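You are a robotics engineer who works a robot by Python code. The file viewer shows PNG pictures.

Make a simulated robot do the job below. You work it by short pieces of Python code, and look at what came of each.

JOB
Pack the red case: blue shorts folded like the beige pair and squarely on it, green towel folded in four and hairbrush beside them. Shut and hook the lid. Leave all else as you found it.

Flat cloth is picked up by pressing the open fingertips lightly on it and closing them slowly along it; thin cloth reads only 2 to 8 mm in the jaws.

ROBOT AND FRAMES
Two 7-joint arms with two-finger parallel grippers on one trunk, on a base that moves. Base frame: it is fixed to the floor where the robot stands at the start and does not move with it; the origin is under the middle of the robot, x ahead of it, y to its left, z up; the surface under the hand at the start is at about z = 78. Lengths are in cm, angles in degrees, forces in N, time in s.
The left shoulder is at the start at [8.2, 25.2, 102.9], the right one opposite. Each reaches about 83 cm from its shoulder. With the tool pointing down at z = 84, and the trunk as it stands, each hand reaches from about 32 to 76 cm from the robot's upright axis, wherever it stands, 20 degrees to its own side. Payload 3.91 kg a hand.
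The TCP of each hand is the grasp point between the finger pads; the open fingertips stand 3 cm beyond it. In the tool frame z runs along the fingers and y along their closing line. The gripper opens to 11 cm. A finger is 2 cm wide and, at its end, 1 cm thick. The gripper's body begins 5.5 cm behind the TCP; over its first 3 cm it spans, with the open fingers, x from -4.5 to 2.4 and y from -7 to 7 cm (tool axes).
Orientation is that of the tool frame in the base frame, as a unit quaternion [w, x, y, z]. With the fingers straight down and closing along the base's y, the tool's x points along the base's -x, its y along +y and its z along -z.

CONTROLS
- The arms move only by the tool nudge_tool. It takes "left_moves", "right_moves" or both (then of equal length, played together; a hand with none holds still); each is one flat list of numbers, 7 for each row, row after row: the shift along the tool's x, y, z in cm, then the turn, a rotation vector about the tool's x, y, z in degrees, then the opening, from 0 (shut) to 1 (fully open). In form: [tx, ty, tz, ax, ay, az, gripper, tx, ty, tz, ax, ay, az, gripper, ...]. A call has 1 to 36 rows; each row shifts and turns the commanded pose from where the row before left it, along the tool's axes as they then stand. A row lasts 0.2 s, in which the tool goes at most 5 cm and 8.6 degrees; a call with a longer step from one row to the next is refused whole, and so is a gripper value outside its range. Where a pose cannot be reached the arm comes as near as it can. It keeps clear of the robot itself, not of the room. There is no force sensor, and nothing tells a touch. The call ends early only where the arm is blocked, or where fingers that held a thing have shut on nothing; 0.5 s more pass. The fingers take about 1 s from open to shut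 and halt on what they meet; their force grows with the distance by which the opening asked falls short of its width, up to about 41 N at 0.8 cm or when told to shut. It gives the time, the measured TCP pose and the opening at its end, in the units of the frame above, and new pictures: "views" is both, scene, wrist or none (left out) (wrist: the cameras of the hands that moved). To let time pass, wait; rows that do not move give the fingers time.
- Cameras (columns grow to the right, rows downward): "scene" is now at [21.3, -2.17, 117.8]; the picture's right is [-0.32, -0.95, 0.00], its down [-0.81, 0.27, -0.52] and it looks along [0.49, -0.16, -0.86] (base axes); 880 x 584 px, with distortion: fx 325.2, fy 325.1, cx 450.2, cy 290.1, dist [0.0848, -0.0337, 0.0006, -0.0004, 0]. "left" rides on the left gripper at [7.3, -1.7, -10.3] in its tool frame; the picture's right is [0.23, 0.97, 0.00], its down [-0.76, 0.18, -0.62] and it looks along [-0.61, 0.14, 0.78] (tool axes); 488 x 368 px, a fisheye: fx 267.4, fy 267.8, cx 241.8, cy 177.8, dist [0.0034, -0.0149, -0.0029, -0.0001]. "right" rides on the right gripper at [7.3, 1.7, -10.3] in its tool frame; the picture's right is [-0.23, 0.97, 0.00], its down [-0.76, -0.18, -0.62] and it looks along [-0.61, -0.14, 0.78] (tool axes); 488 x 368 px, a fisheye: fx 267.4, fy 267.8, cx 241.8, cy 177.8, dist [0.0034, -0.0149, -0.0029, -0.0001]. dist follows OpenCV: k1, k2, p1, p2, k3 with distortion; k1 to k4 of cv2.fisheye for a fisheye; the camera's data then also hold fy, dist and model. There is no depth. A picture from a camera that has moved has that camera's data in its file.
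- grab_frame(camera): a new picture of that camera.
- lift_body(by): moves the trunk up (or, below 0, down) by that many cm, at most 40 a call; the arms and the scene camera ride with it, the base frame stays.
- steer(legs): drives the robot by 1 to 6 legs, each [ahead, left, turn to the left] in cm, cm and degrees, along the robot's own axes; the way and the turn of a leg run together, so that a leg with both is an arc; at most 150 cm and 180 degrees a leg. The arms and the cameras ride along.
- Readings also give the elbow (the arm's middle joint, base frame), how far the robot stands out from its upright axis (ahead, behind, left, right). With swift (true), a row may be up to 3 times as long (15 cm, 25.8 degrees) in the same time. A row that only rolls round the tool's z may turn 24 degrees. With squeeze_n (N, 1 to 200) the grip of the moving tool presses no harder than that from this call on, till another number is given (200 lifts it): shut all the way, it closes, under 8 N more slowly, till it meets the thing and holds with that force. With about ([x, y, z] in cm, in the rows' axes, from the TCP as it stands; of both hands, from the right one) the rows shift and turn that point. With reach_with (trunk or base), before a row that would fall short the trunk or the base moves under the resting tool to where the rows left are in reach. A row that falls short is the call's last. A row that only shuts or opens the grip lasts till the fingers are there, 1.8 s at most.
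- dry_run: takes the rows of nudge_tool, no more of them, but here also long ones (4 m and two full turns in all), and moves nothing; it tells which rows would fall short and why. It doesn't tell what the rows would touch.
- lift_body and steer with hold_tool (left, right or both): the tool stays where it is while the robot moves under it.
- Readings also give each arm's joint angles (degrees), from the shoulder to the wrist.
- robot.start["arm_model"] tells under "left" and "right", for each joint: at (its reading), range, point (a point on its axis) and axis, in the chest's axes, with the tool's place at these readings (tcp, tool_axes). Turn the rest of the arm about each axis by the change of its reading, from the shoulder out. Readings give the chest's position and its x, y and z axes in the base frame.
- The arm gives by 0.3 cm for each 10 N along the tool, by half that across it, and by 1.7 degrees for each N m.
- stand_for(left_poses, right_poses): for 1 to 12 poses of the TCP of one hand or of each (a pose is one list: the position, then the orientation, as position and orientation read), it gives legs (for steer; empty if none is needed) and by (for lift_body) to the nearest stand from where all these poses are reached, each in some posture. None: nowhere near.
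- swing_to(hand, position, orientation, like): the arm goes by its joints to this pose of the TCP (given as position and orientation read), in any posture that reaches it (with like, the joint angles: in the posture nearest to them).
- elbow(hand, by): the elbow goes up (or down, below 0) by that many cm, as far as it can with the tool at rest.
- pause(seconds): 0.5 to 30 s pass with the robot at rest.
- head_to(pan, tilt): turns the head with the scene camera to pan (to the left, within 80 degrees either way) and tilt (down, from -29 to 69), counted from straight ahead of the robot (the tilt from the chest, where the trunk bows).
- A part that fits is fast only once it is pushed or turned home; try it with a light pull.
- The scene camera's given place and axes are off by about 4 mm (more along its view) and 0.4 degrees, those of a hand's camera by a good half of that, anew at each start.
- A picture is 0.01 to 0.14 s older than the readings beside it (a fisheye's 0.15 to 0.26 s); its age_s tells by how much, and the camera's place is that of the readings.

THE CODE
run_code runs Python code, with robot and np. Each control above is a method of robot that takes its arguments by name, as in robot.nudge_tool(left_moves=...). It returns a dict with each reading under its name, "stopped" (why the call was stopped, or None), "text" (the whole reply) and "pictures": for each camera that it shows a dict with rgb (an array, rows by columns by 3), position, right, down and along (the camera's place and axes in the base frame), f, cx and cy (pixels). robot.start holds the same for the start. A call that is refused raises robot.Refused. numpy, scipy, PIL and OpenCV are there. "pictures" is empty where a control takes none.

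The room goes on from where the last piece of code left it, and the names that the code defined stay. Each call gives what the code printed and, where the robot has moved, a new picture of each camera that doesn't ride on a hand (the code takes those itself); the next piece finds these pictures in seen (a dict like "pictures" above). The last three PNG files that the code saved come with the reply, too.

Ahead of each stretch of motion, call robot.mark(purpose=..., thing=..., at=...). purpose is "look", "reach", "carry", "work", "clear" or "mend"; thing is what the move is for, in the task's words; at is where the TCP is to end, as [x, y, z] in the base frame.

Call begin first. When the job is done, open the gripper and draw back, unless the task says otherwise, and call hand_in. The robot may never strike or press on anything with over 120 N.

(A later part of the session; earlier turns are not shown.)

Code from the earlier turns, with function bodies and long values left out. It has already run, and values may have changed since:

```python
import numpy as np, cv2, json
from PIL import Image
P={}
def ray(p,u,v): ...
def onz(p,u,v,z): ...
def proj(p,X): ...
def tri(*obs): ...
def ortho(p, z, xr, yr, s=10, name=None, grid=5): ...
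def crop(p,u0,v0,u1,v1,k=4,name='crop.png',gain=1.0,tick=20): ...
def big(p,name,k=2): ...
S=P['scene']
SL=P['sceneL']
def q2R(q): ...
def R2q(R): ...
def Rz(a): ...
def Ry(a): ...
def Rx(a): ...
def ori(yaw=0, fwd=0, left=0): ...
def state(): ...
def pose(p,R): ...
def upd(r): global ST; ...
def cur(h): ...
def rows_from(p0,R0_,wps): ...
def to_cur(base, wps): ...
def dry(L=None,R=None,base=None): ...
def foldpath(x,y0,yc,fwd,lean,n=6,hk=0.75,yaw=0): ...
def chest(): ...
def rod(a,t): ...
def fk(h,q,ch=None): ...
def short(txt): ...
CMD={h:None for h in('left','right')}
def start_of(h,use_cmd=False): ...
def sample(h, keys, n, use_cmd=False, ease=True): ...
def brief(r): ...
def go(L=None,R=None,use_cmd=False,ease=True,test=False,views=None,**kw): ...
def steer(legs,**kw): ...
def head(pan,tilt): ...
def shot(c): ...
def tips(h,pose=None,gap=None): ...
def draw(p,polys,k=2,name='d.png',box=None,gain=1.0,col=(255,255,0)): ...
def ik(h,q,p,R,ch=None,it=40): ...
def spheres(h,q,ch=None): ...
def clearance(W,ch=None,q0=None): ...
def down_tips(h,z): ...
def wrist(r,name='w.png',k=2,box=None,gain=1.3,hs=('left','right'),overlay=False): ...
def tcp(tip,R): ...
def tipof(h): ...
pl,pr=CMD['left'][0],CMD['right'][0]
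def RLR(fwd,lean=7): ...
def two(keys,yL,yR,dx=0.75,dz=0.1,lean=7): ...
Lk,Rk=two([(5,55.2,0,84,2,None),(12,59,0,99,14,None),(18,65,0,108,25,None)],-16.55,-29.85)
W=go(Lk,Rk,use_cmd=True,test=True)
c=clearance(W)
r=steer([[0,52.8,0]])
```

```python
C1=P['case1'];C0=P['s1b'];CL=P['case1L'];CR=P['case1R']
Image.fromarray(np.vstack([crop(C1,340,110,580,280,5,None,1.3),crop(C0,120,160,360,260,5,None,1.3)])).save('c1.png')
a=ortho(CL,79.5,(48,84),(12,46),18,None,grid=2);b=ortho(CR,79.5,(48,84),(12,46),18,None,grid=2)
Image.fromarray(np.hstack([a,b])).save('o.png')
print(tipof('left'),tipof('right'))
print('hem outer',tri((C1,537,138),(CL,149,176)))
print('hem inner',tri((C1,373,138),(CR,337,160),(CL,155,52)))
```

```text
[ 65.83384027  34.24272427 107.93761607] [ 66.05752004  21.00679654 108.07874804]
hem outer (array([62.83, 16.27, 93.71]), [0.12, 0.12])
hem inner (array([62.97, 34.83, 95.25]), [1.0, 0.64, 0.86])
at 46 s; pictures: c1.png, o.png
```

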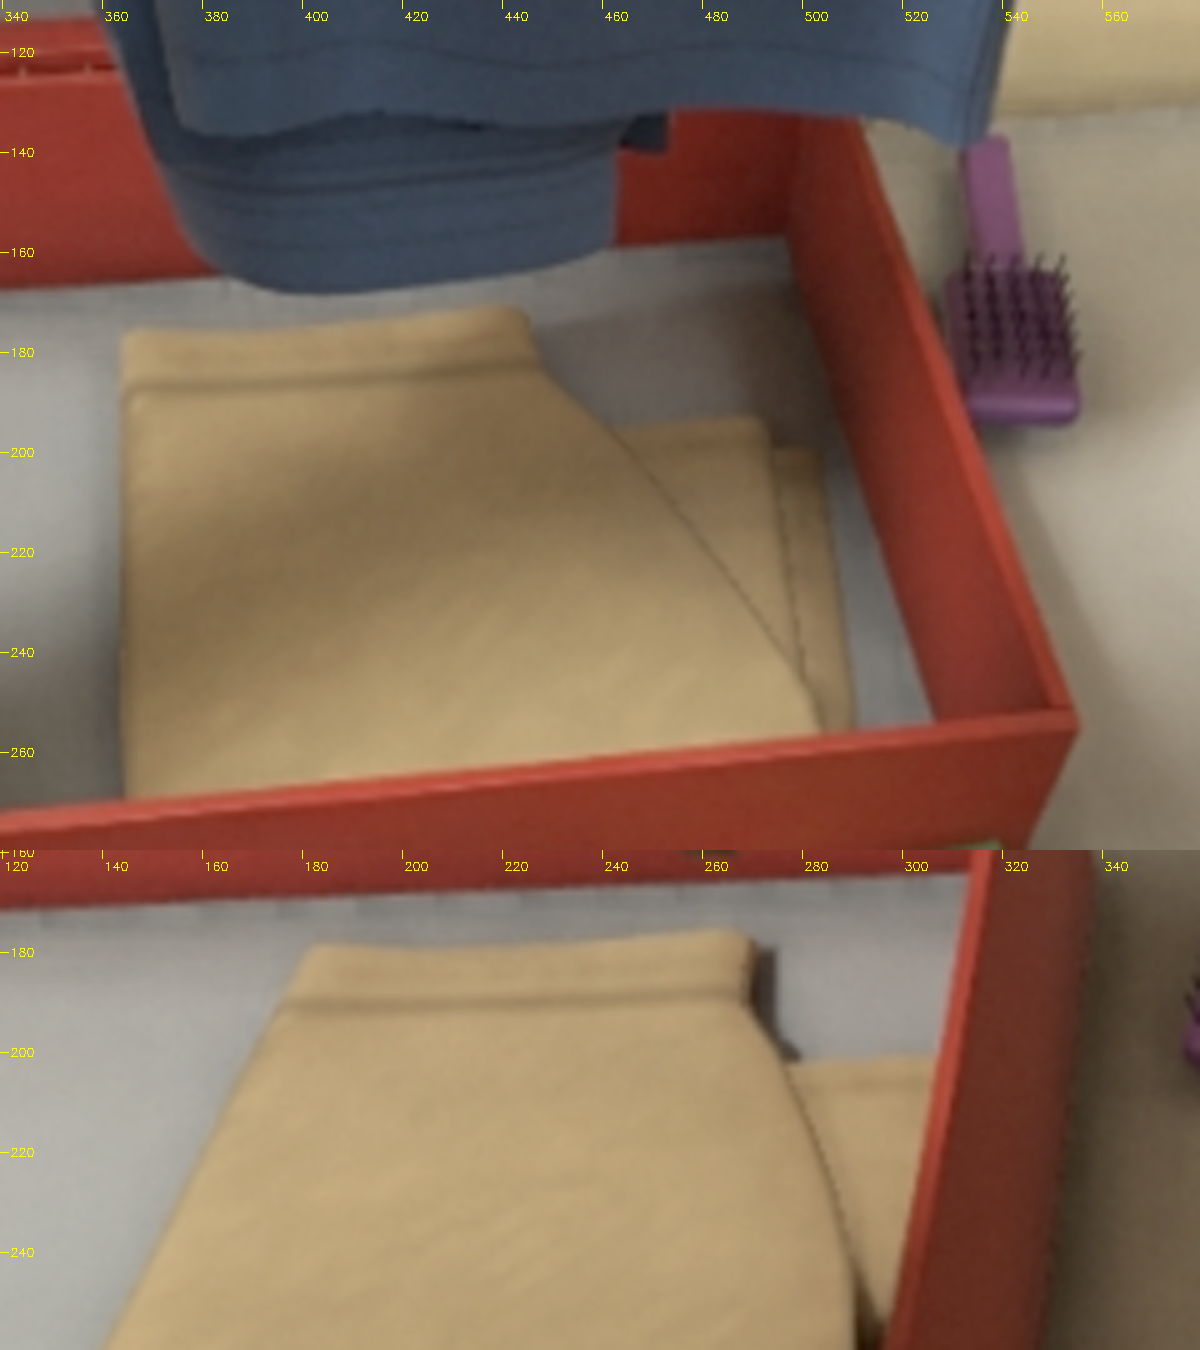

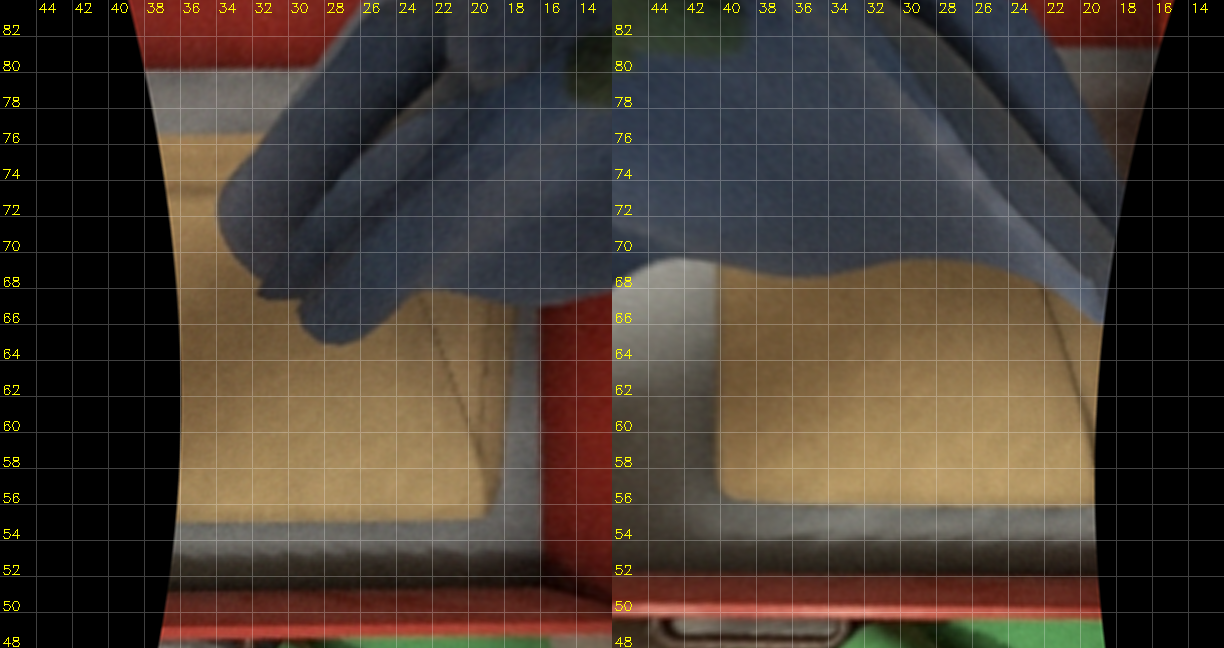

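```python
print('waistL',tri((C1,364.5,176),(C0,182,179)),'waistR',tri((C1,444,172),(C0,269,177)),'seamL',tri((C1,364.5,187),(C0,175.5,191)),'floor',tri((C1,460,196),(C0,277,202)))
print('FR rim',tri((C1,555,254),(C0,298,267.5)))
yL=36.7;yR=yL-13.3
keys=[(6,74,0,105.5,35,None),(10,77.5,0,99.5,38,None),(14,74.5,0,94,38,None),(18,69,0,90,35,None)]
Lk,Rk=two(keys,yL,yR,dx=0.8)
W=go(Lk,Rk,test=True);c=clearance(W);print(c)
```

```text
waistL (array([76.75, 40.56, 79.22]), [0.03, 0.03]) waistR (array([76.34, 26.49, 79.27]), [0.05, 0.05]) seamL (array([73.63, 40.47, 79.41]), [0.01, 0.01]) floor (array([70.49, 24.35, 78.84]), [0.1, 0.1])
FR rim (array([50.94, 15.32, 86.14]), [0.13, 0.13])
left max step 2.19 1.78
right max step 2.19 1.66
every row is in reach
(array([6.1, 6.1, 6. , 6. , 5.9, 5.9, 5.9, 5.8, 5.8, 5.7, 5.8, 5.8, 5.8,
       5.8, 5.8, 5.9, 5.9, 5.9]), {'left': array([130.06066938,  25.40326889, -88.78510896,  99.36614166,
        63.01528421, -78.64428196,  -9.52575007]), 'right': array([126.88755526,  26.76517271, -84.75571812,  97.6442477 ,
        62.36033781, -78.05993619, -16.5718598 ])})
at 46 s; pictures: scene
```

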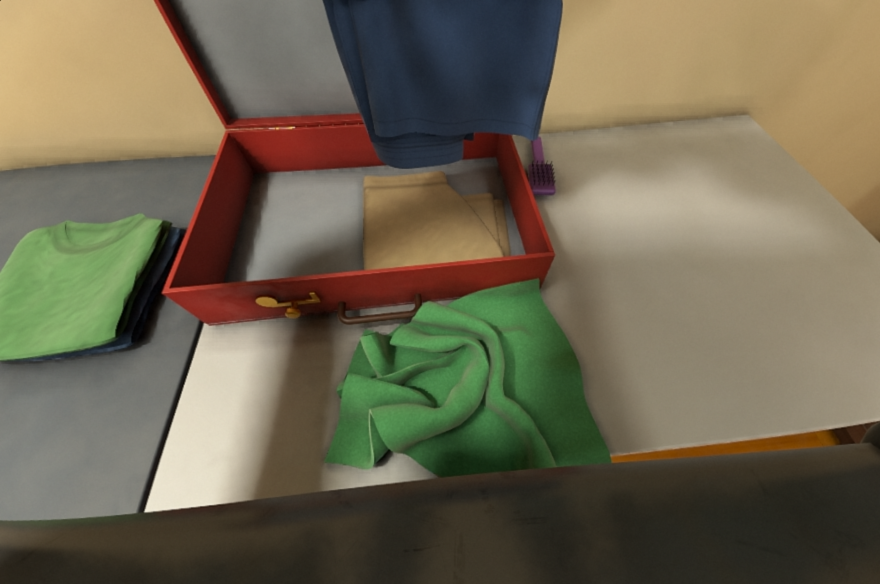

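```python
keys=[(6,74,0,105.5,33,None),(11,77.8,0,98.6,36,None),(14,75.0,0,95.8,36,None),(17,73.0,0,92.8,35,None),(20,69.5,0,90,33,None)]
Lk,Rk=two(keys,yL,yR,dx=0.8)
robot.mark(purpose='carry',thing='blue shorts',at=[57,37,85])
r=go(Lk,Rk,views='both');wrist(r,k=2,gain=1.5)
crop(r['pictures']['scene'],320,80,600,290,5,'c1.png',1.5)
```

```text
t 50.2 stopped None base [5.32, 32.2, -1.5] chest [12.07, 31.92, 104.18]
left [67.82, 36.88, 92.45] gap 0.72 err [-0.05 -0.13 -0.05] rot [ 0.1  0.1 -0.2] q [129.1, 24.8, -87.6, 96.7, 64.9, -78.8, -12.4] elbow [46.09, 67.4, 105.89]
right [68.67, 22.98, 92.55] gap 0.76 err [ 0.   -0.11 -0.05] rot [ 0.3 -0.2 -0.2] q [126.0, 25.9, -83.6, 94.9, 63.9, -78.5, -18.9] elbow [43.89, -6.0, 104.49]
left joints allow a turn about the tool's z of: [160.0, -240.0]
right joints allow a turn about the tool's z of: [250.0, -160.0]
at 50 s; pictures: scene, w.png, c1.png
```

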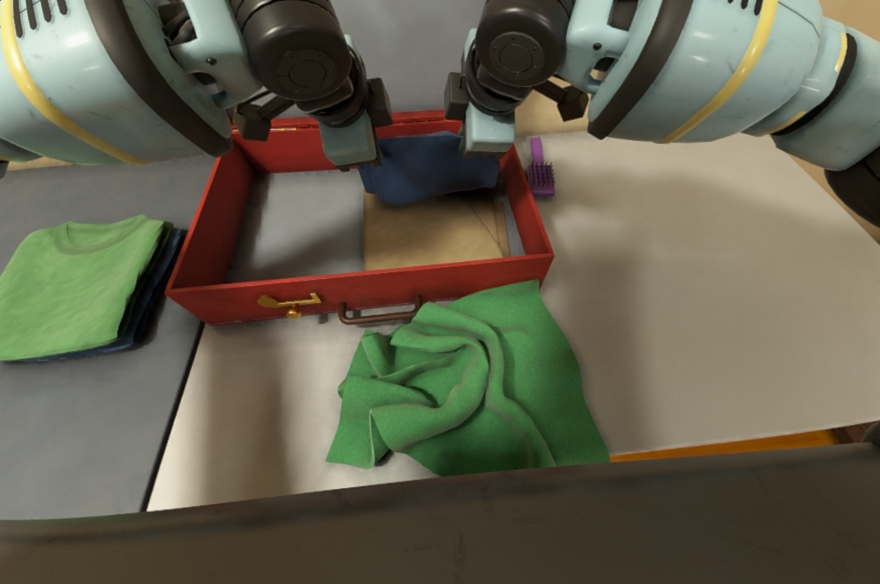

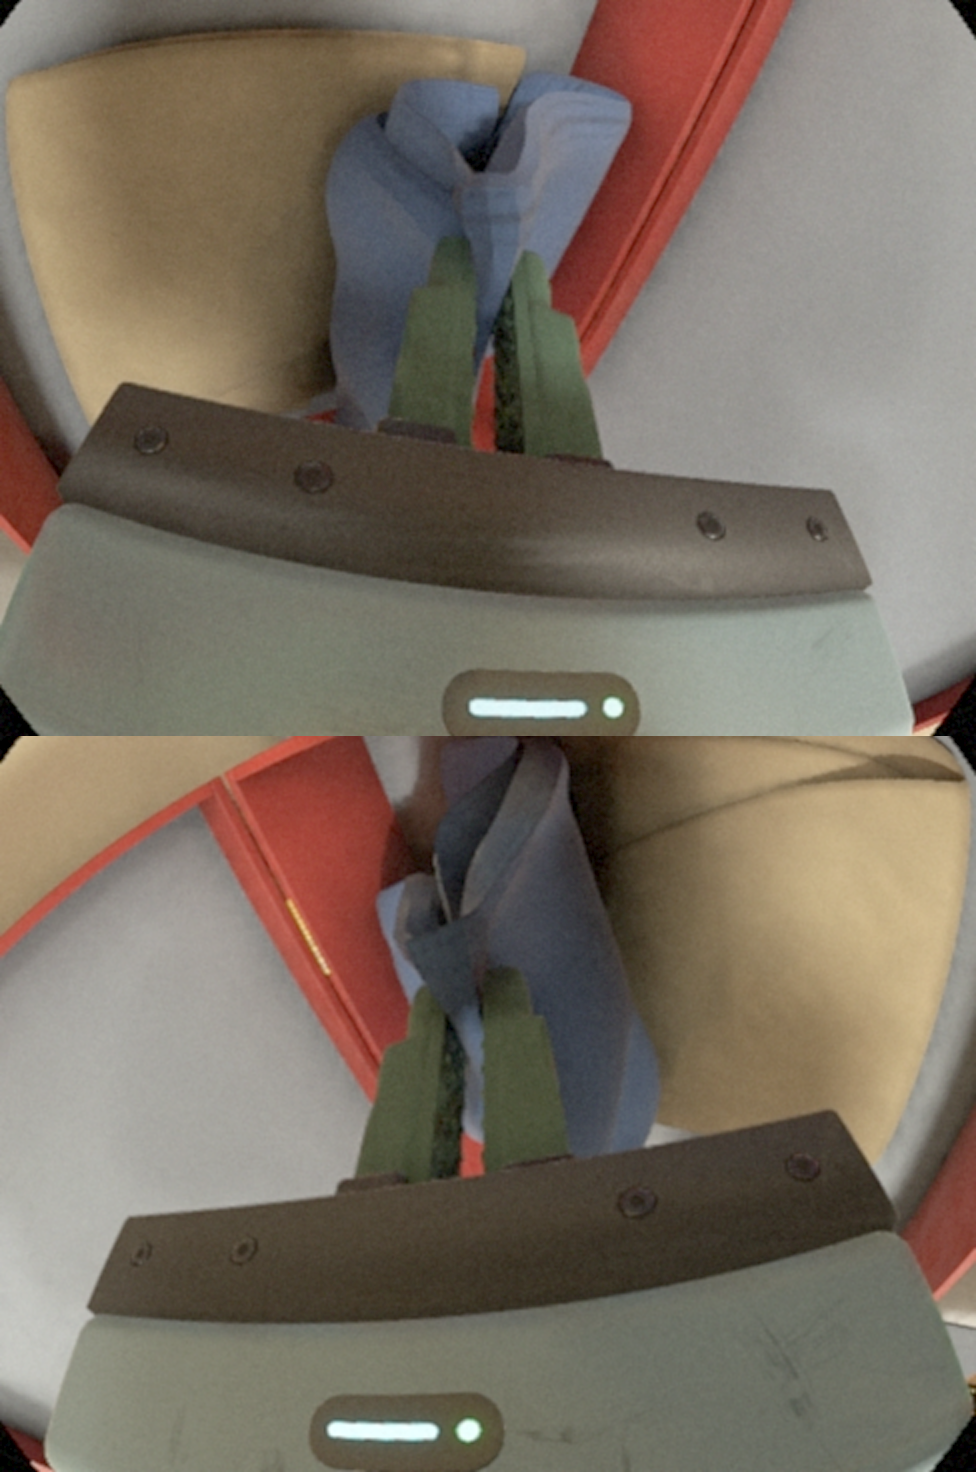

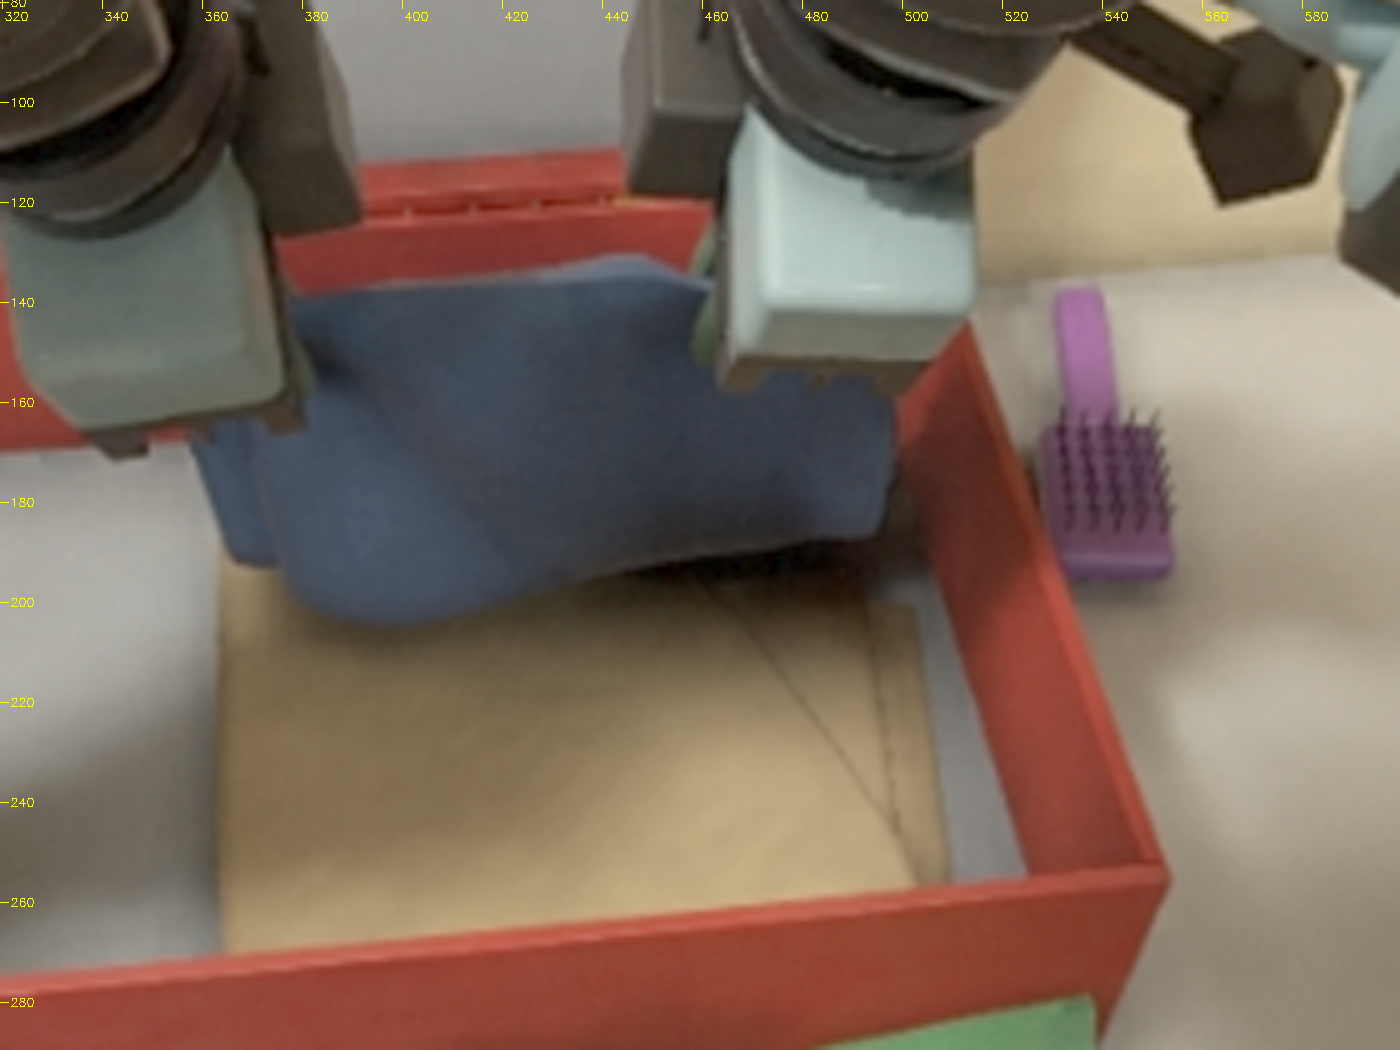

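```python
keys=[(5,63.5,0.3,86.8,30,None),(11,57.8,0.3,82.8,27,None)]
Lk,Rk=two(keys,yL,yR,dx=0.8)
r=go(Lk,Rk,use_cmd=True,views='both');wrist(r,k=2,gain=1.5)
crop(r['pictures']['scene'],320,110,600,320,5,'c1.png',1.5)
a=ortho(r['pictures']['left'],80.2,(48,84),(12,46),18,None,grid=2);b=ortho(r['pictures']['right'],80.2,(48,84),(12,46),18,None,grid=2)
Image.fromarray(np.hstack([a,b])).save('o.png')
```

```text
t 52.9 stopped None base [5.32, 32.2, -1.5] chest [12.12, 31.94, 104.03]
left [56.35, 37.22, 85.5] gap 0.72 err [-0.09 -0.11  0.05] rot [ 0.3 -0.  -0. ] q [124.0, 29.5, -90.8, 118.9, 62.1, -83.8, 4.3] elbow [45.32, 69.99, 102.69]
right [57.23, 23.22, 85.58] gap 0.76 err [-0.01 -0.15  0.03] rot [ 0.2 -0.1  0.1] q [120.4, 31.8, -86.9, 117.7, 61.3, -83.2, -3.1] elbow [42.4, -9.09, 101.1]
left joints allow a turn about the tool's z of: [190.0, -190.0]
right joints allow a turn about the tool's z of: [200.0, -180.0]
at 53 s; pictures: scene, w.png, c1.png, o.png
```

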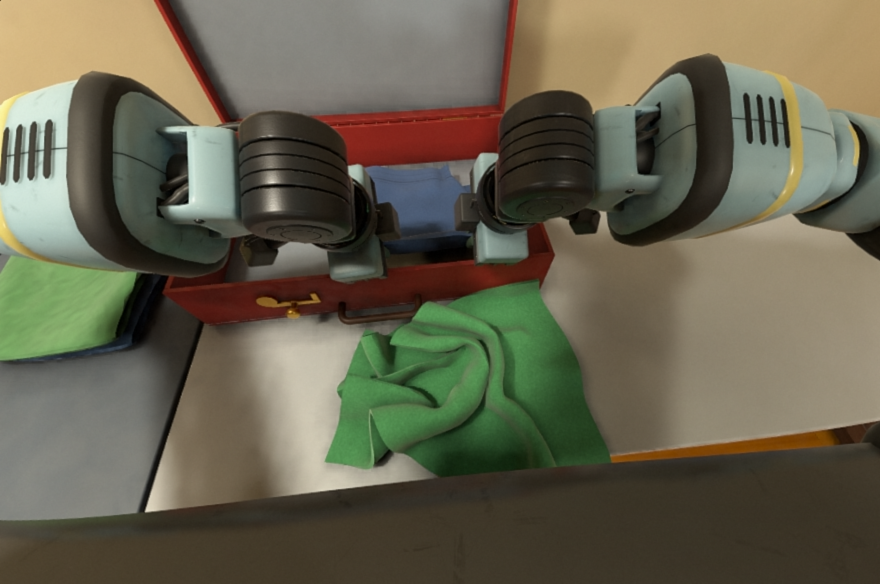

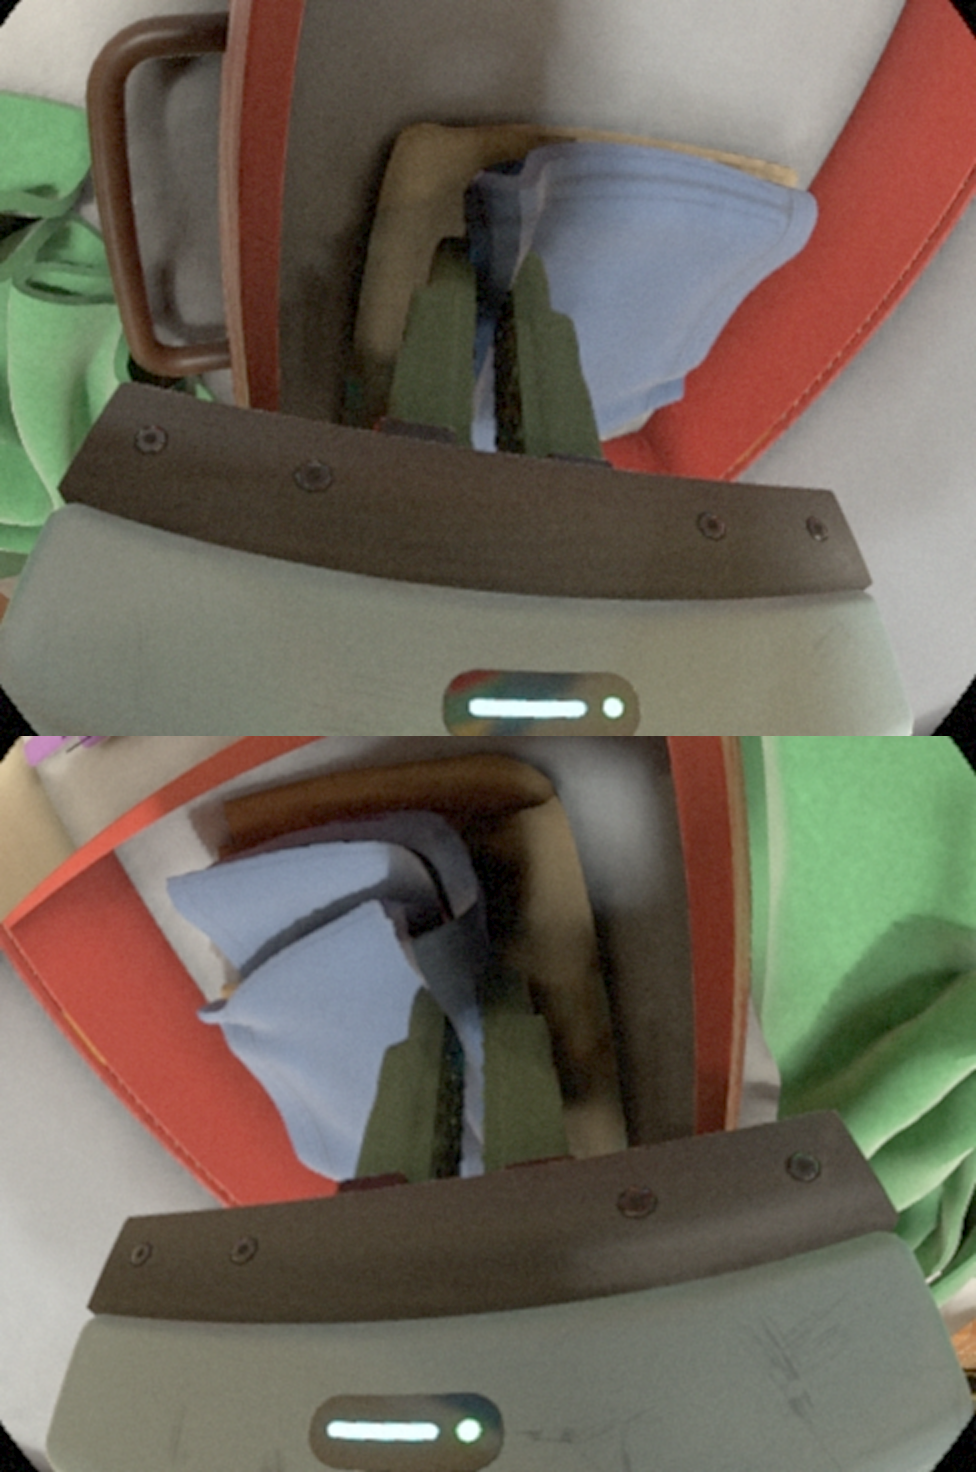

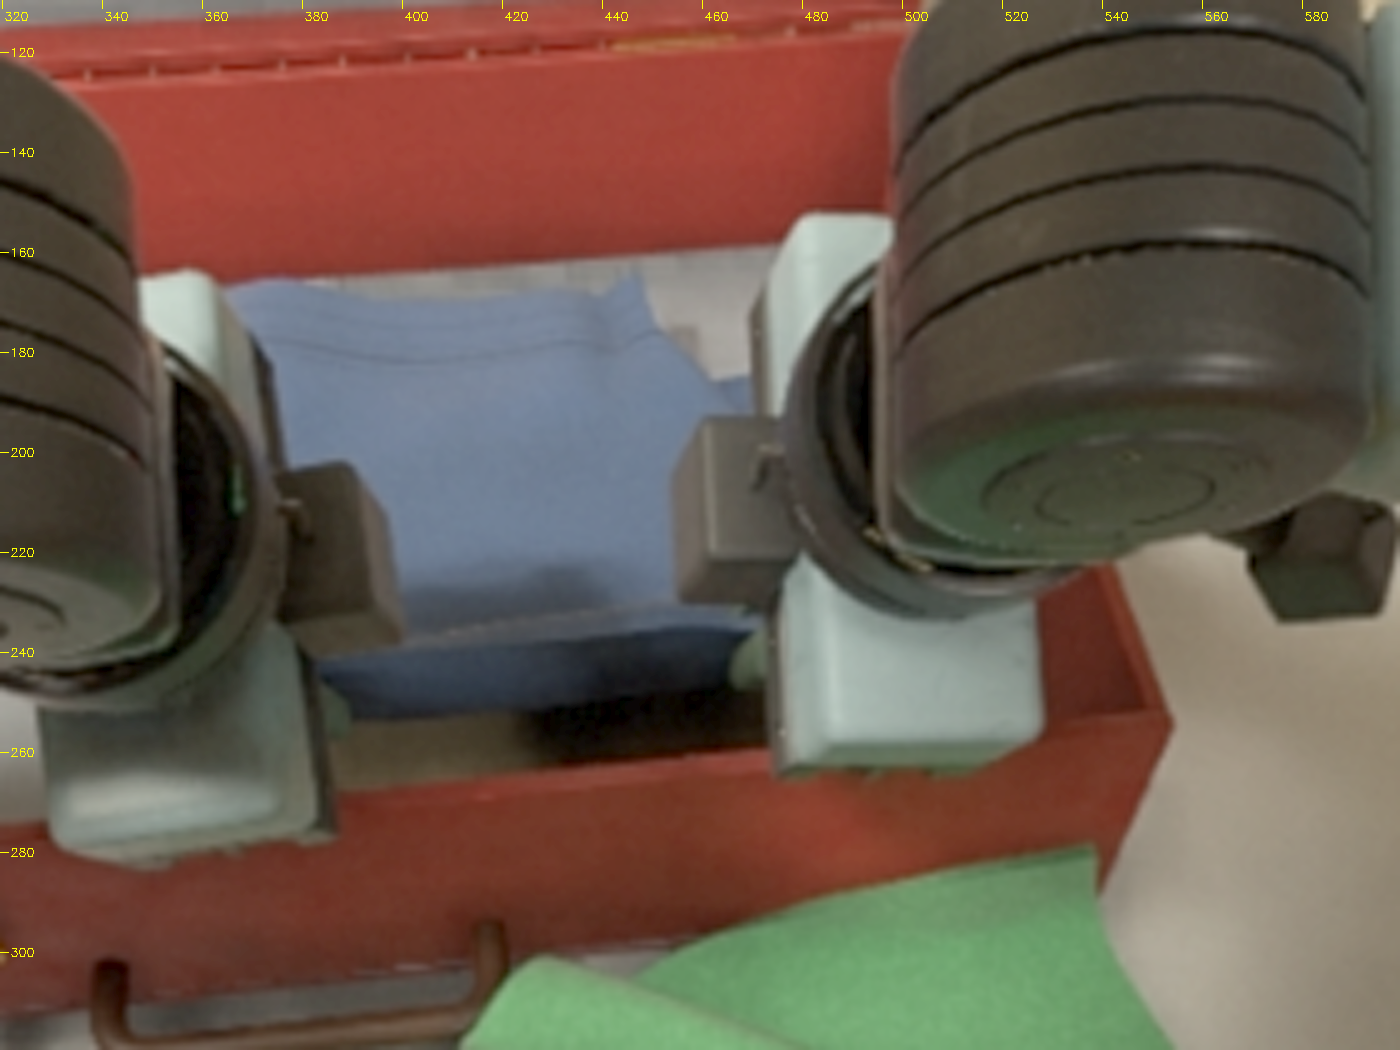

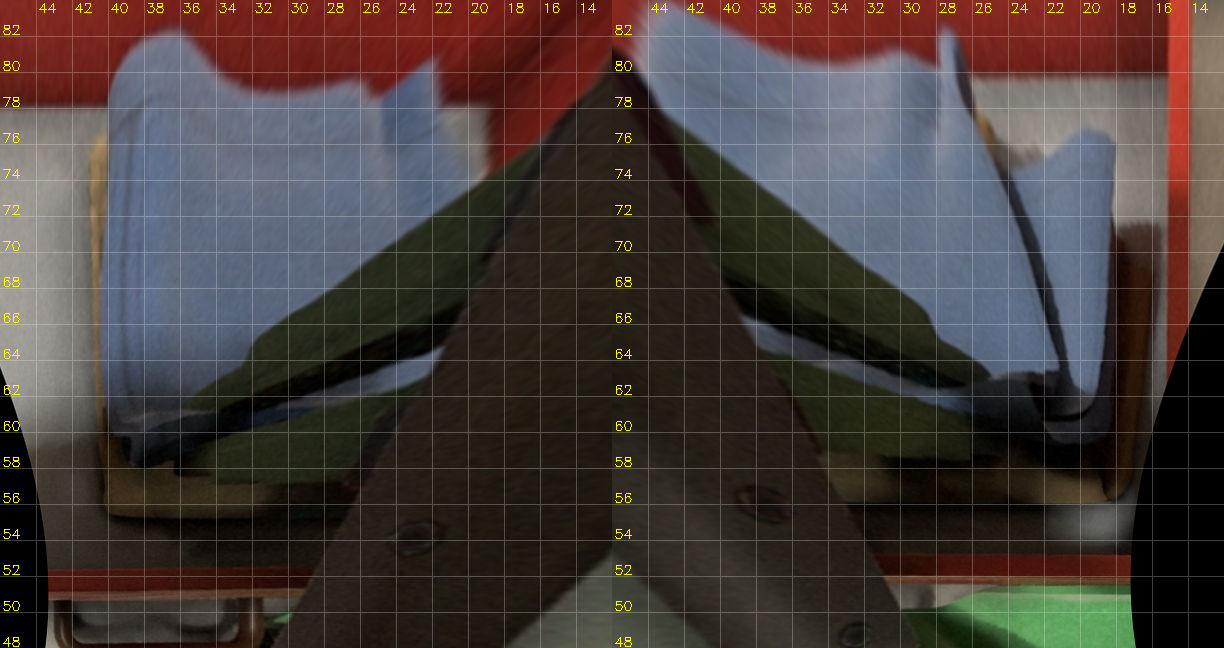

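```python
sc=r['pictures']['scene']
print(onz(sc,410,169,81.0),onz(sc,410,175,79.3))
crop(C1,310,265,630,490,4,'c1.png',1.3)
crop(C0,0,280,350,530,4,'c2.png',1.3)
crop(SL,270,270,520,520,4,'c3.png',1.3)
```

```text
[75.51896637 32.29812105 81.        ] [76.1326837 32.4500288 79.3      ]
at 53 s; pictures: c1.png, c2.png, c3.png
```

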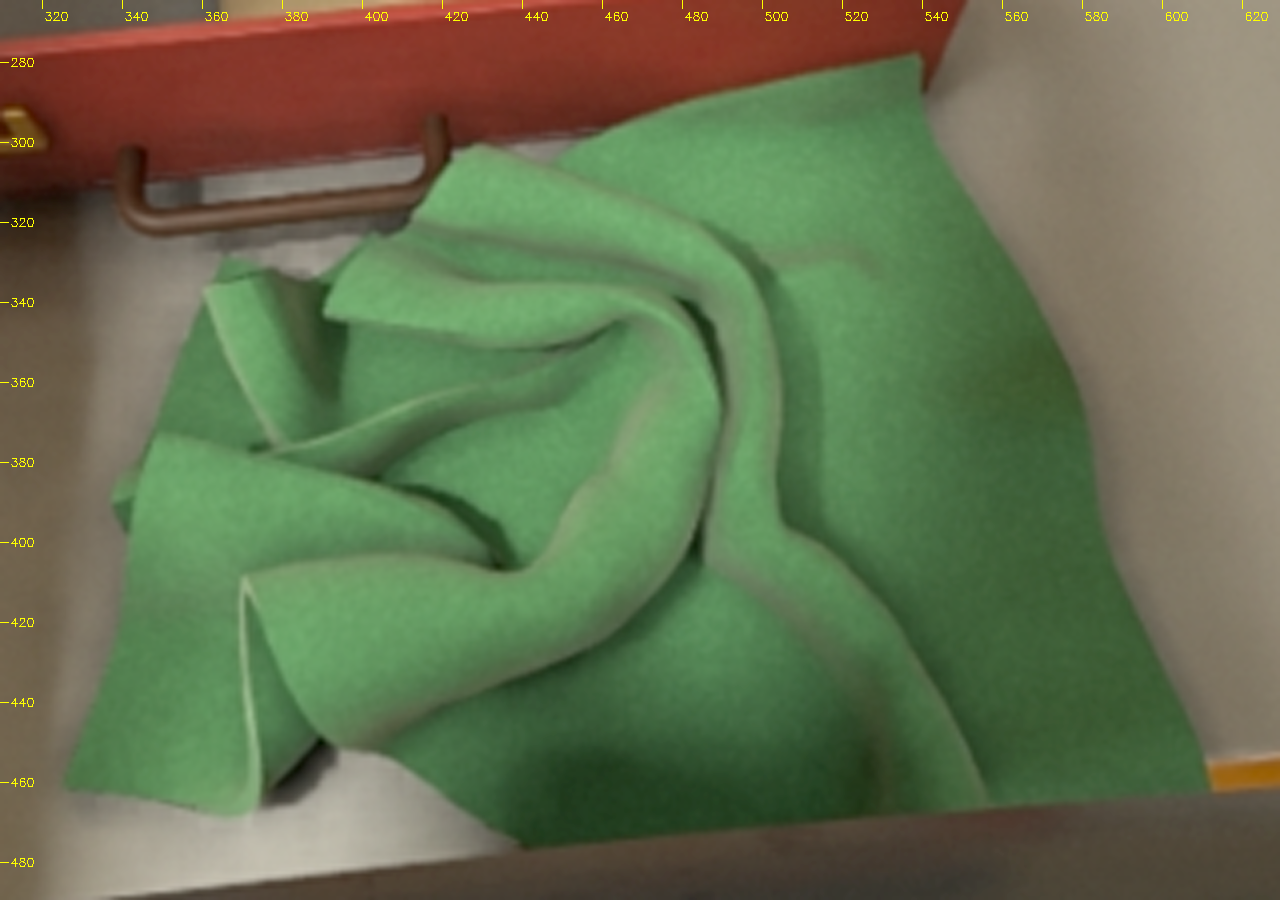

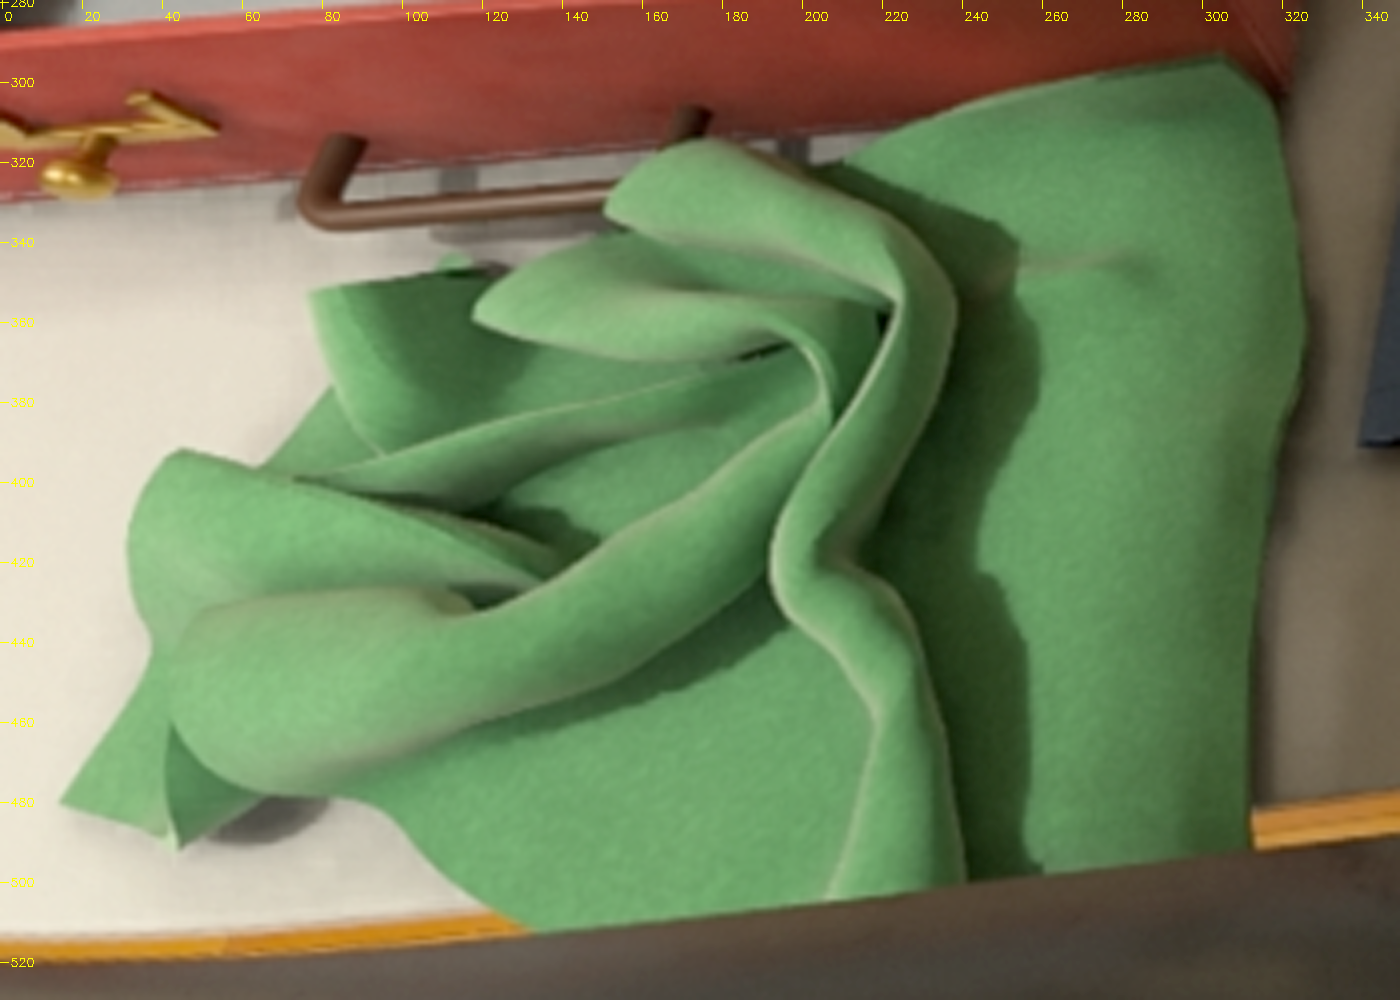

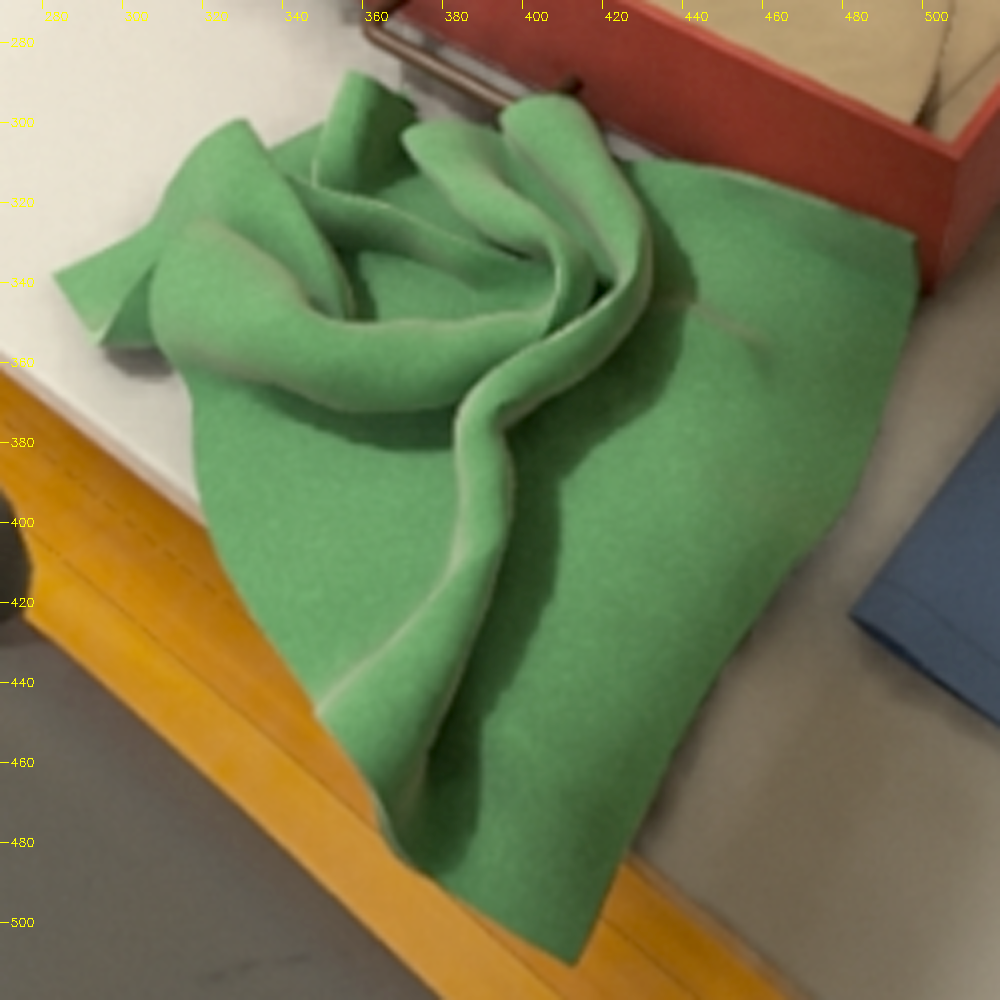

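```python
robot.mark(purpose='clear',thing='blue shorts',at=[52,44,95])
a,b=RLR(27);a2,b2=RLR(10,3)[0],RLR(35,3)[1]
Lk=[(1,tcp((57.6,37.0,82.3),a),a,0.1),(2,tcp((57.6,37.0,82.4),a),a,0.25),(7,tcp((55.3,37.2,88.8),a),a,0.3),(14,tcp((53,44,92),a2),a2,0.36)]
Rk=[(1,tcp((58.4,23.7,82.4),b),b,0.1),(2,tcp((58.4,23.7,82.5),b),b,0.25),(7,tcp((56.1,23.5,88.9),b),b,0.3),(14,tcp((53,12,92),b2),b2,0.36)]
r=go(Lk,Rk,use_cmd=True,views='both');wrist(r,k=2,gain=1.3)
P['shorts_in']=r['pictures']
crop(r['pictures']['scene'],320,110,600,320,5,'c1.png',1.4)
ortho(r['pictures']['scene'],80.3,(48,84),(12,64),18,'o.png',grid=2)
```

```text
t 56.3 stopped None base [5.32, 32.2, -1.5] chest [12.11, 31.94, 104.05]
left [52.38, 44.0, 95.04] gap 3.8 err [-0.1  -0.15  0.09] rot [ 0.2  0.  -0.1] q [133.3, 38.2, -80.7, 117.8, 94.0, -95.5, -8.1] elbow [42.52, 74.59, 107.8]
right [51.23, 11.69, 94.48] gap 4.07 err [-0.05 -0.18  0.03] rot [ 0.2 -0.1  0.2] q [130.2, 54.0, -80.6, 138.3, 68.5, -89.3, -7.2] elbow [34.1, -19.09, 105.7]
left joints allow a turn about the tool's z of: [160.0, -180.0]
right joints allow a turn about the tool's z of: [190.0, -170.0]
at 56 s; pictures: scene, w.png, c1.png, o.png
```

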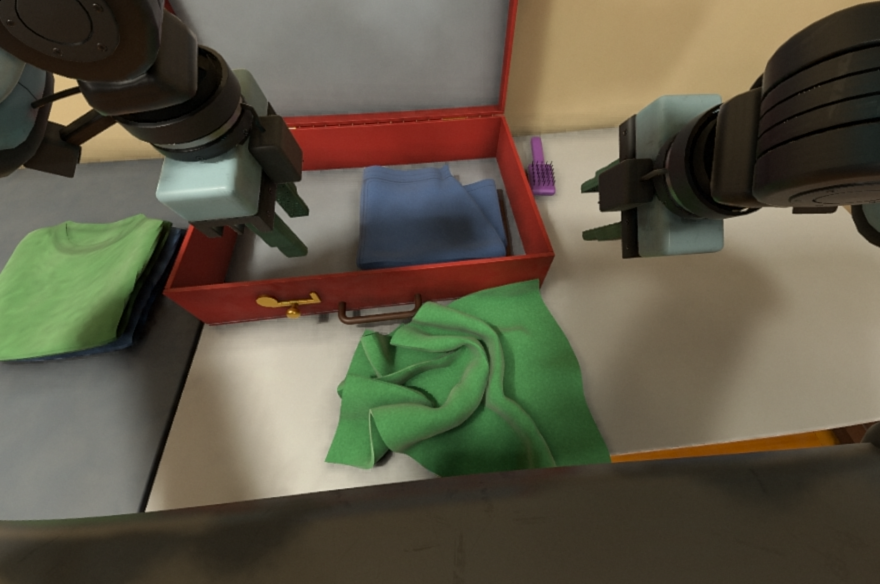

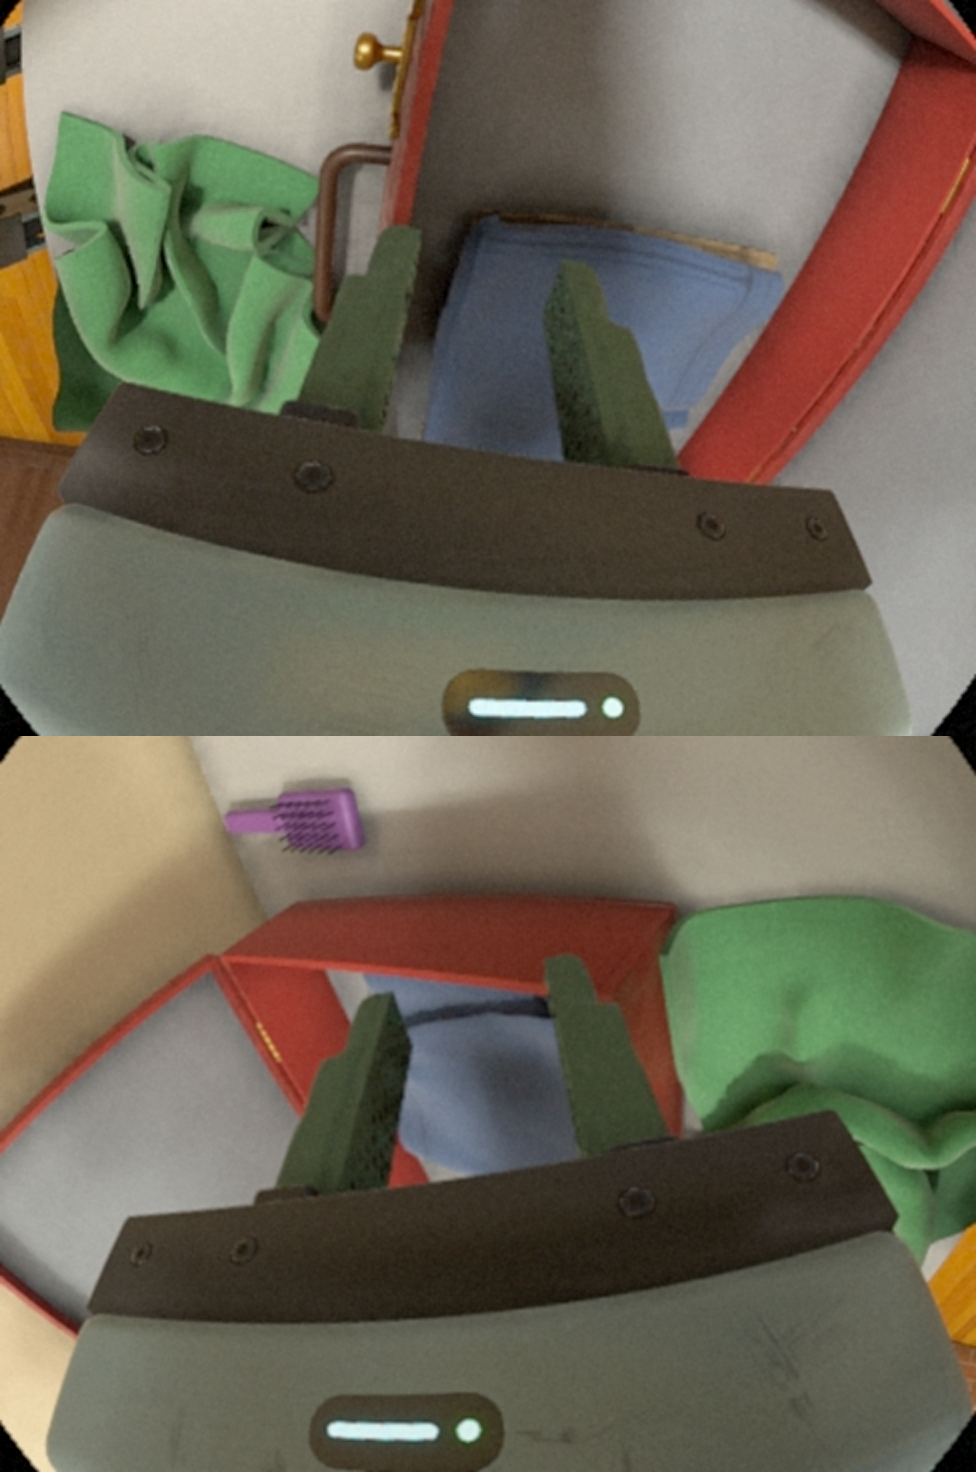

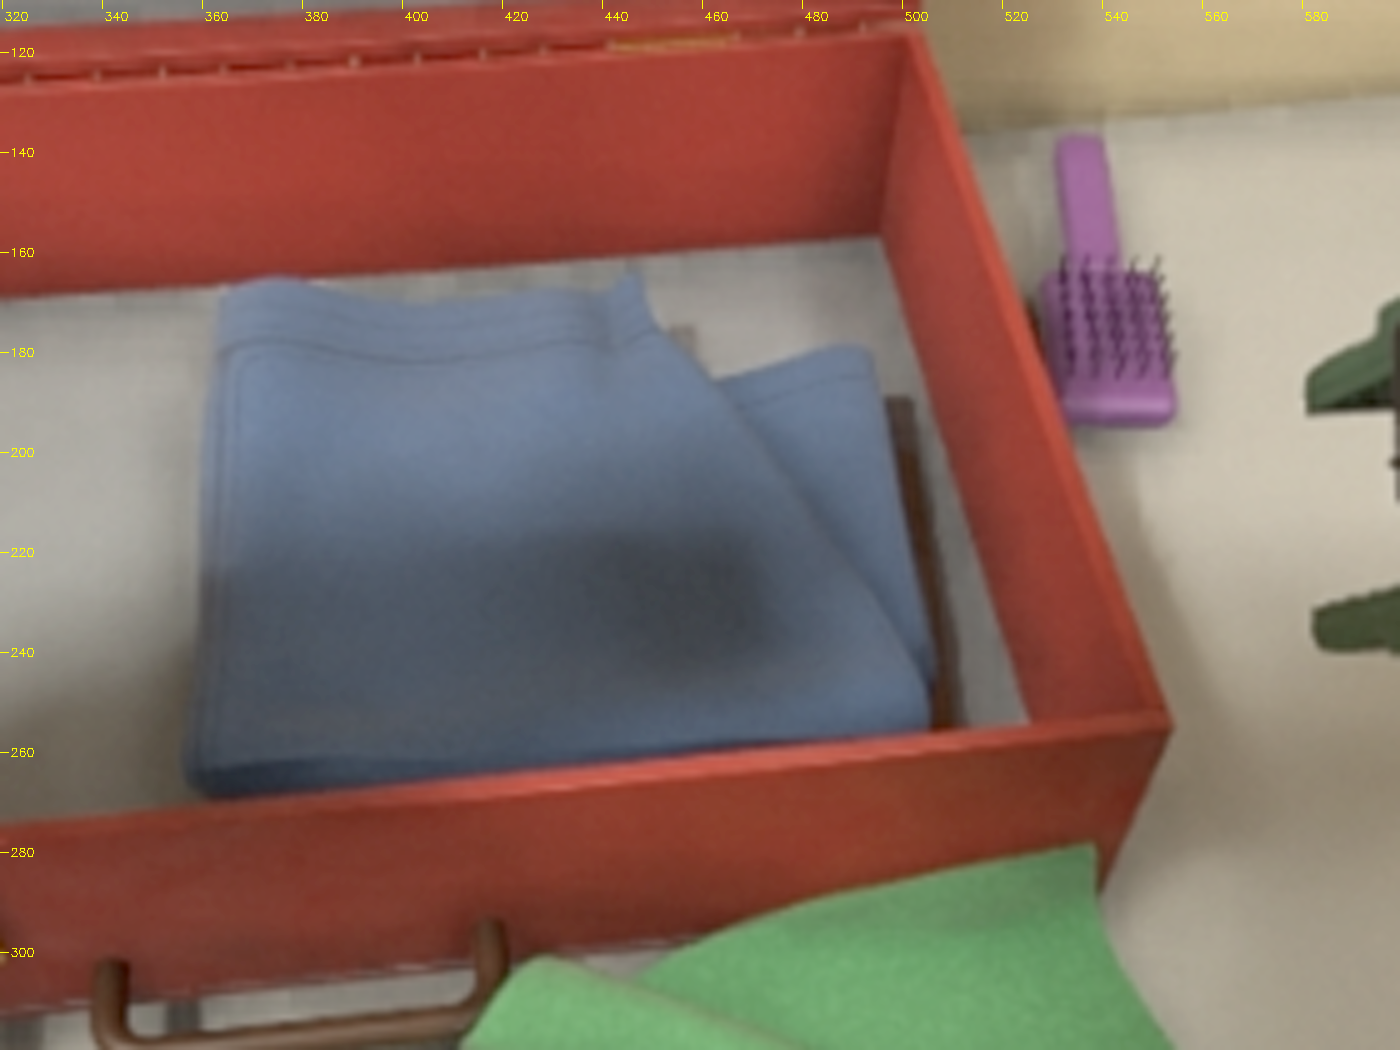

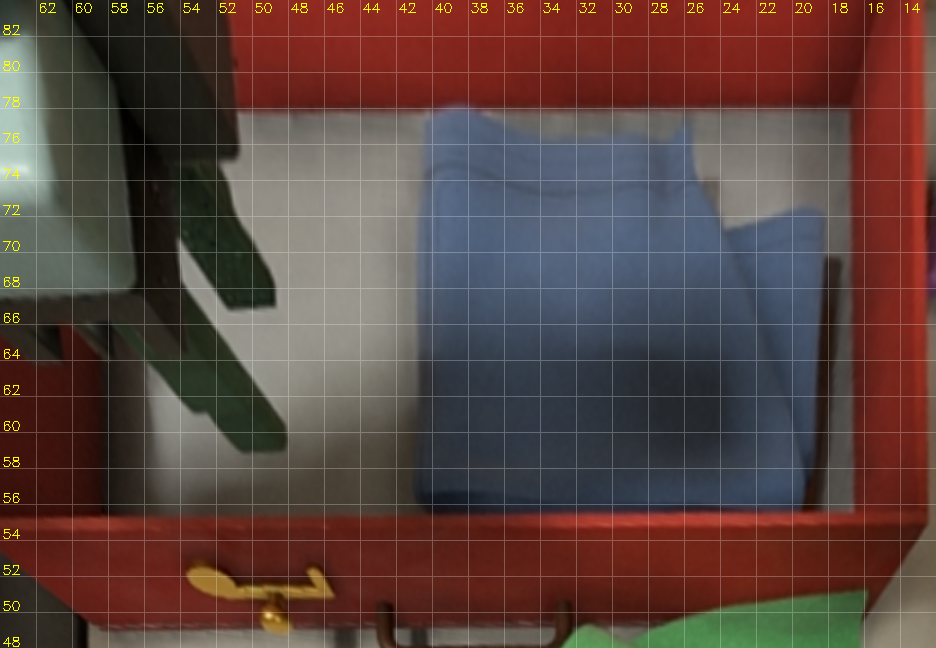

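```python
W2=P['shorts_in']
print('C',tri((W2['left'],31,56.5),(C1,326,462),(C0,15,480),(SL,283,338)))
print('C2',tri((W2['left'],24,108),(C1,373,467),(C0,43,491),(SL,294.5,355)))
print('D',tri((W2['left'],159,89),(C1,366,329),(C0,113,343)))
print('A',tri((S,296,490),(SL,412.5,511)), onz(S,296,490,78), onz(SL,412.5,511,78))
print('B',tri((C1,539,278),(C0,304,293),(W2['right'],331,109)))
a=ortho(P['fold1']['right'],0,(-200,60),(-150,200),2.4,None,grid=20);b=ortho(P['fold1']['left'],0,(-200,60),(-150,200),2.4,None,grid=20)
c=ortho(P['case1R'],0,(-200,60),(-150,200),2.4,None,grid=20);d=ortho(W2['left'],0,(-200,60),(-150,200),2.4,None,grid=20)
Image.fromarray(np.vstack([np.hstack([a,b]),np.hstack([c,d])])).save('o.png')
```

```text
C (array([32.21, 43.51, 78.37]), [0.11, 0.13, 0.08, 0.07])
C2 (array([30.99, 38.18, 79.91]), [0.44, 0.27, 0.13, 0.17])
D (array([47.21, 39.93, 78.2 ]), [0.04, 0.08, 0.06])
A (array([26.66, 13.24, 76.19]), [0.16, 0.16]) [26.577941   12.55636932 78.        ] [26.30029042 12.89526416 78.        ]
B (array([51.22, 16.25, 80.89]), [0.37, 0.47, 0.63])
at 56 s; pictures: o.png
```

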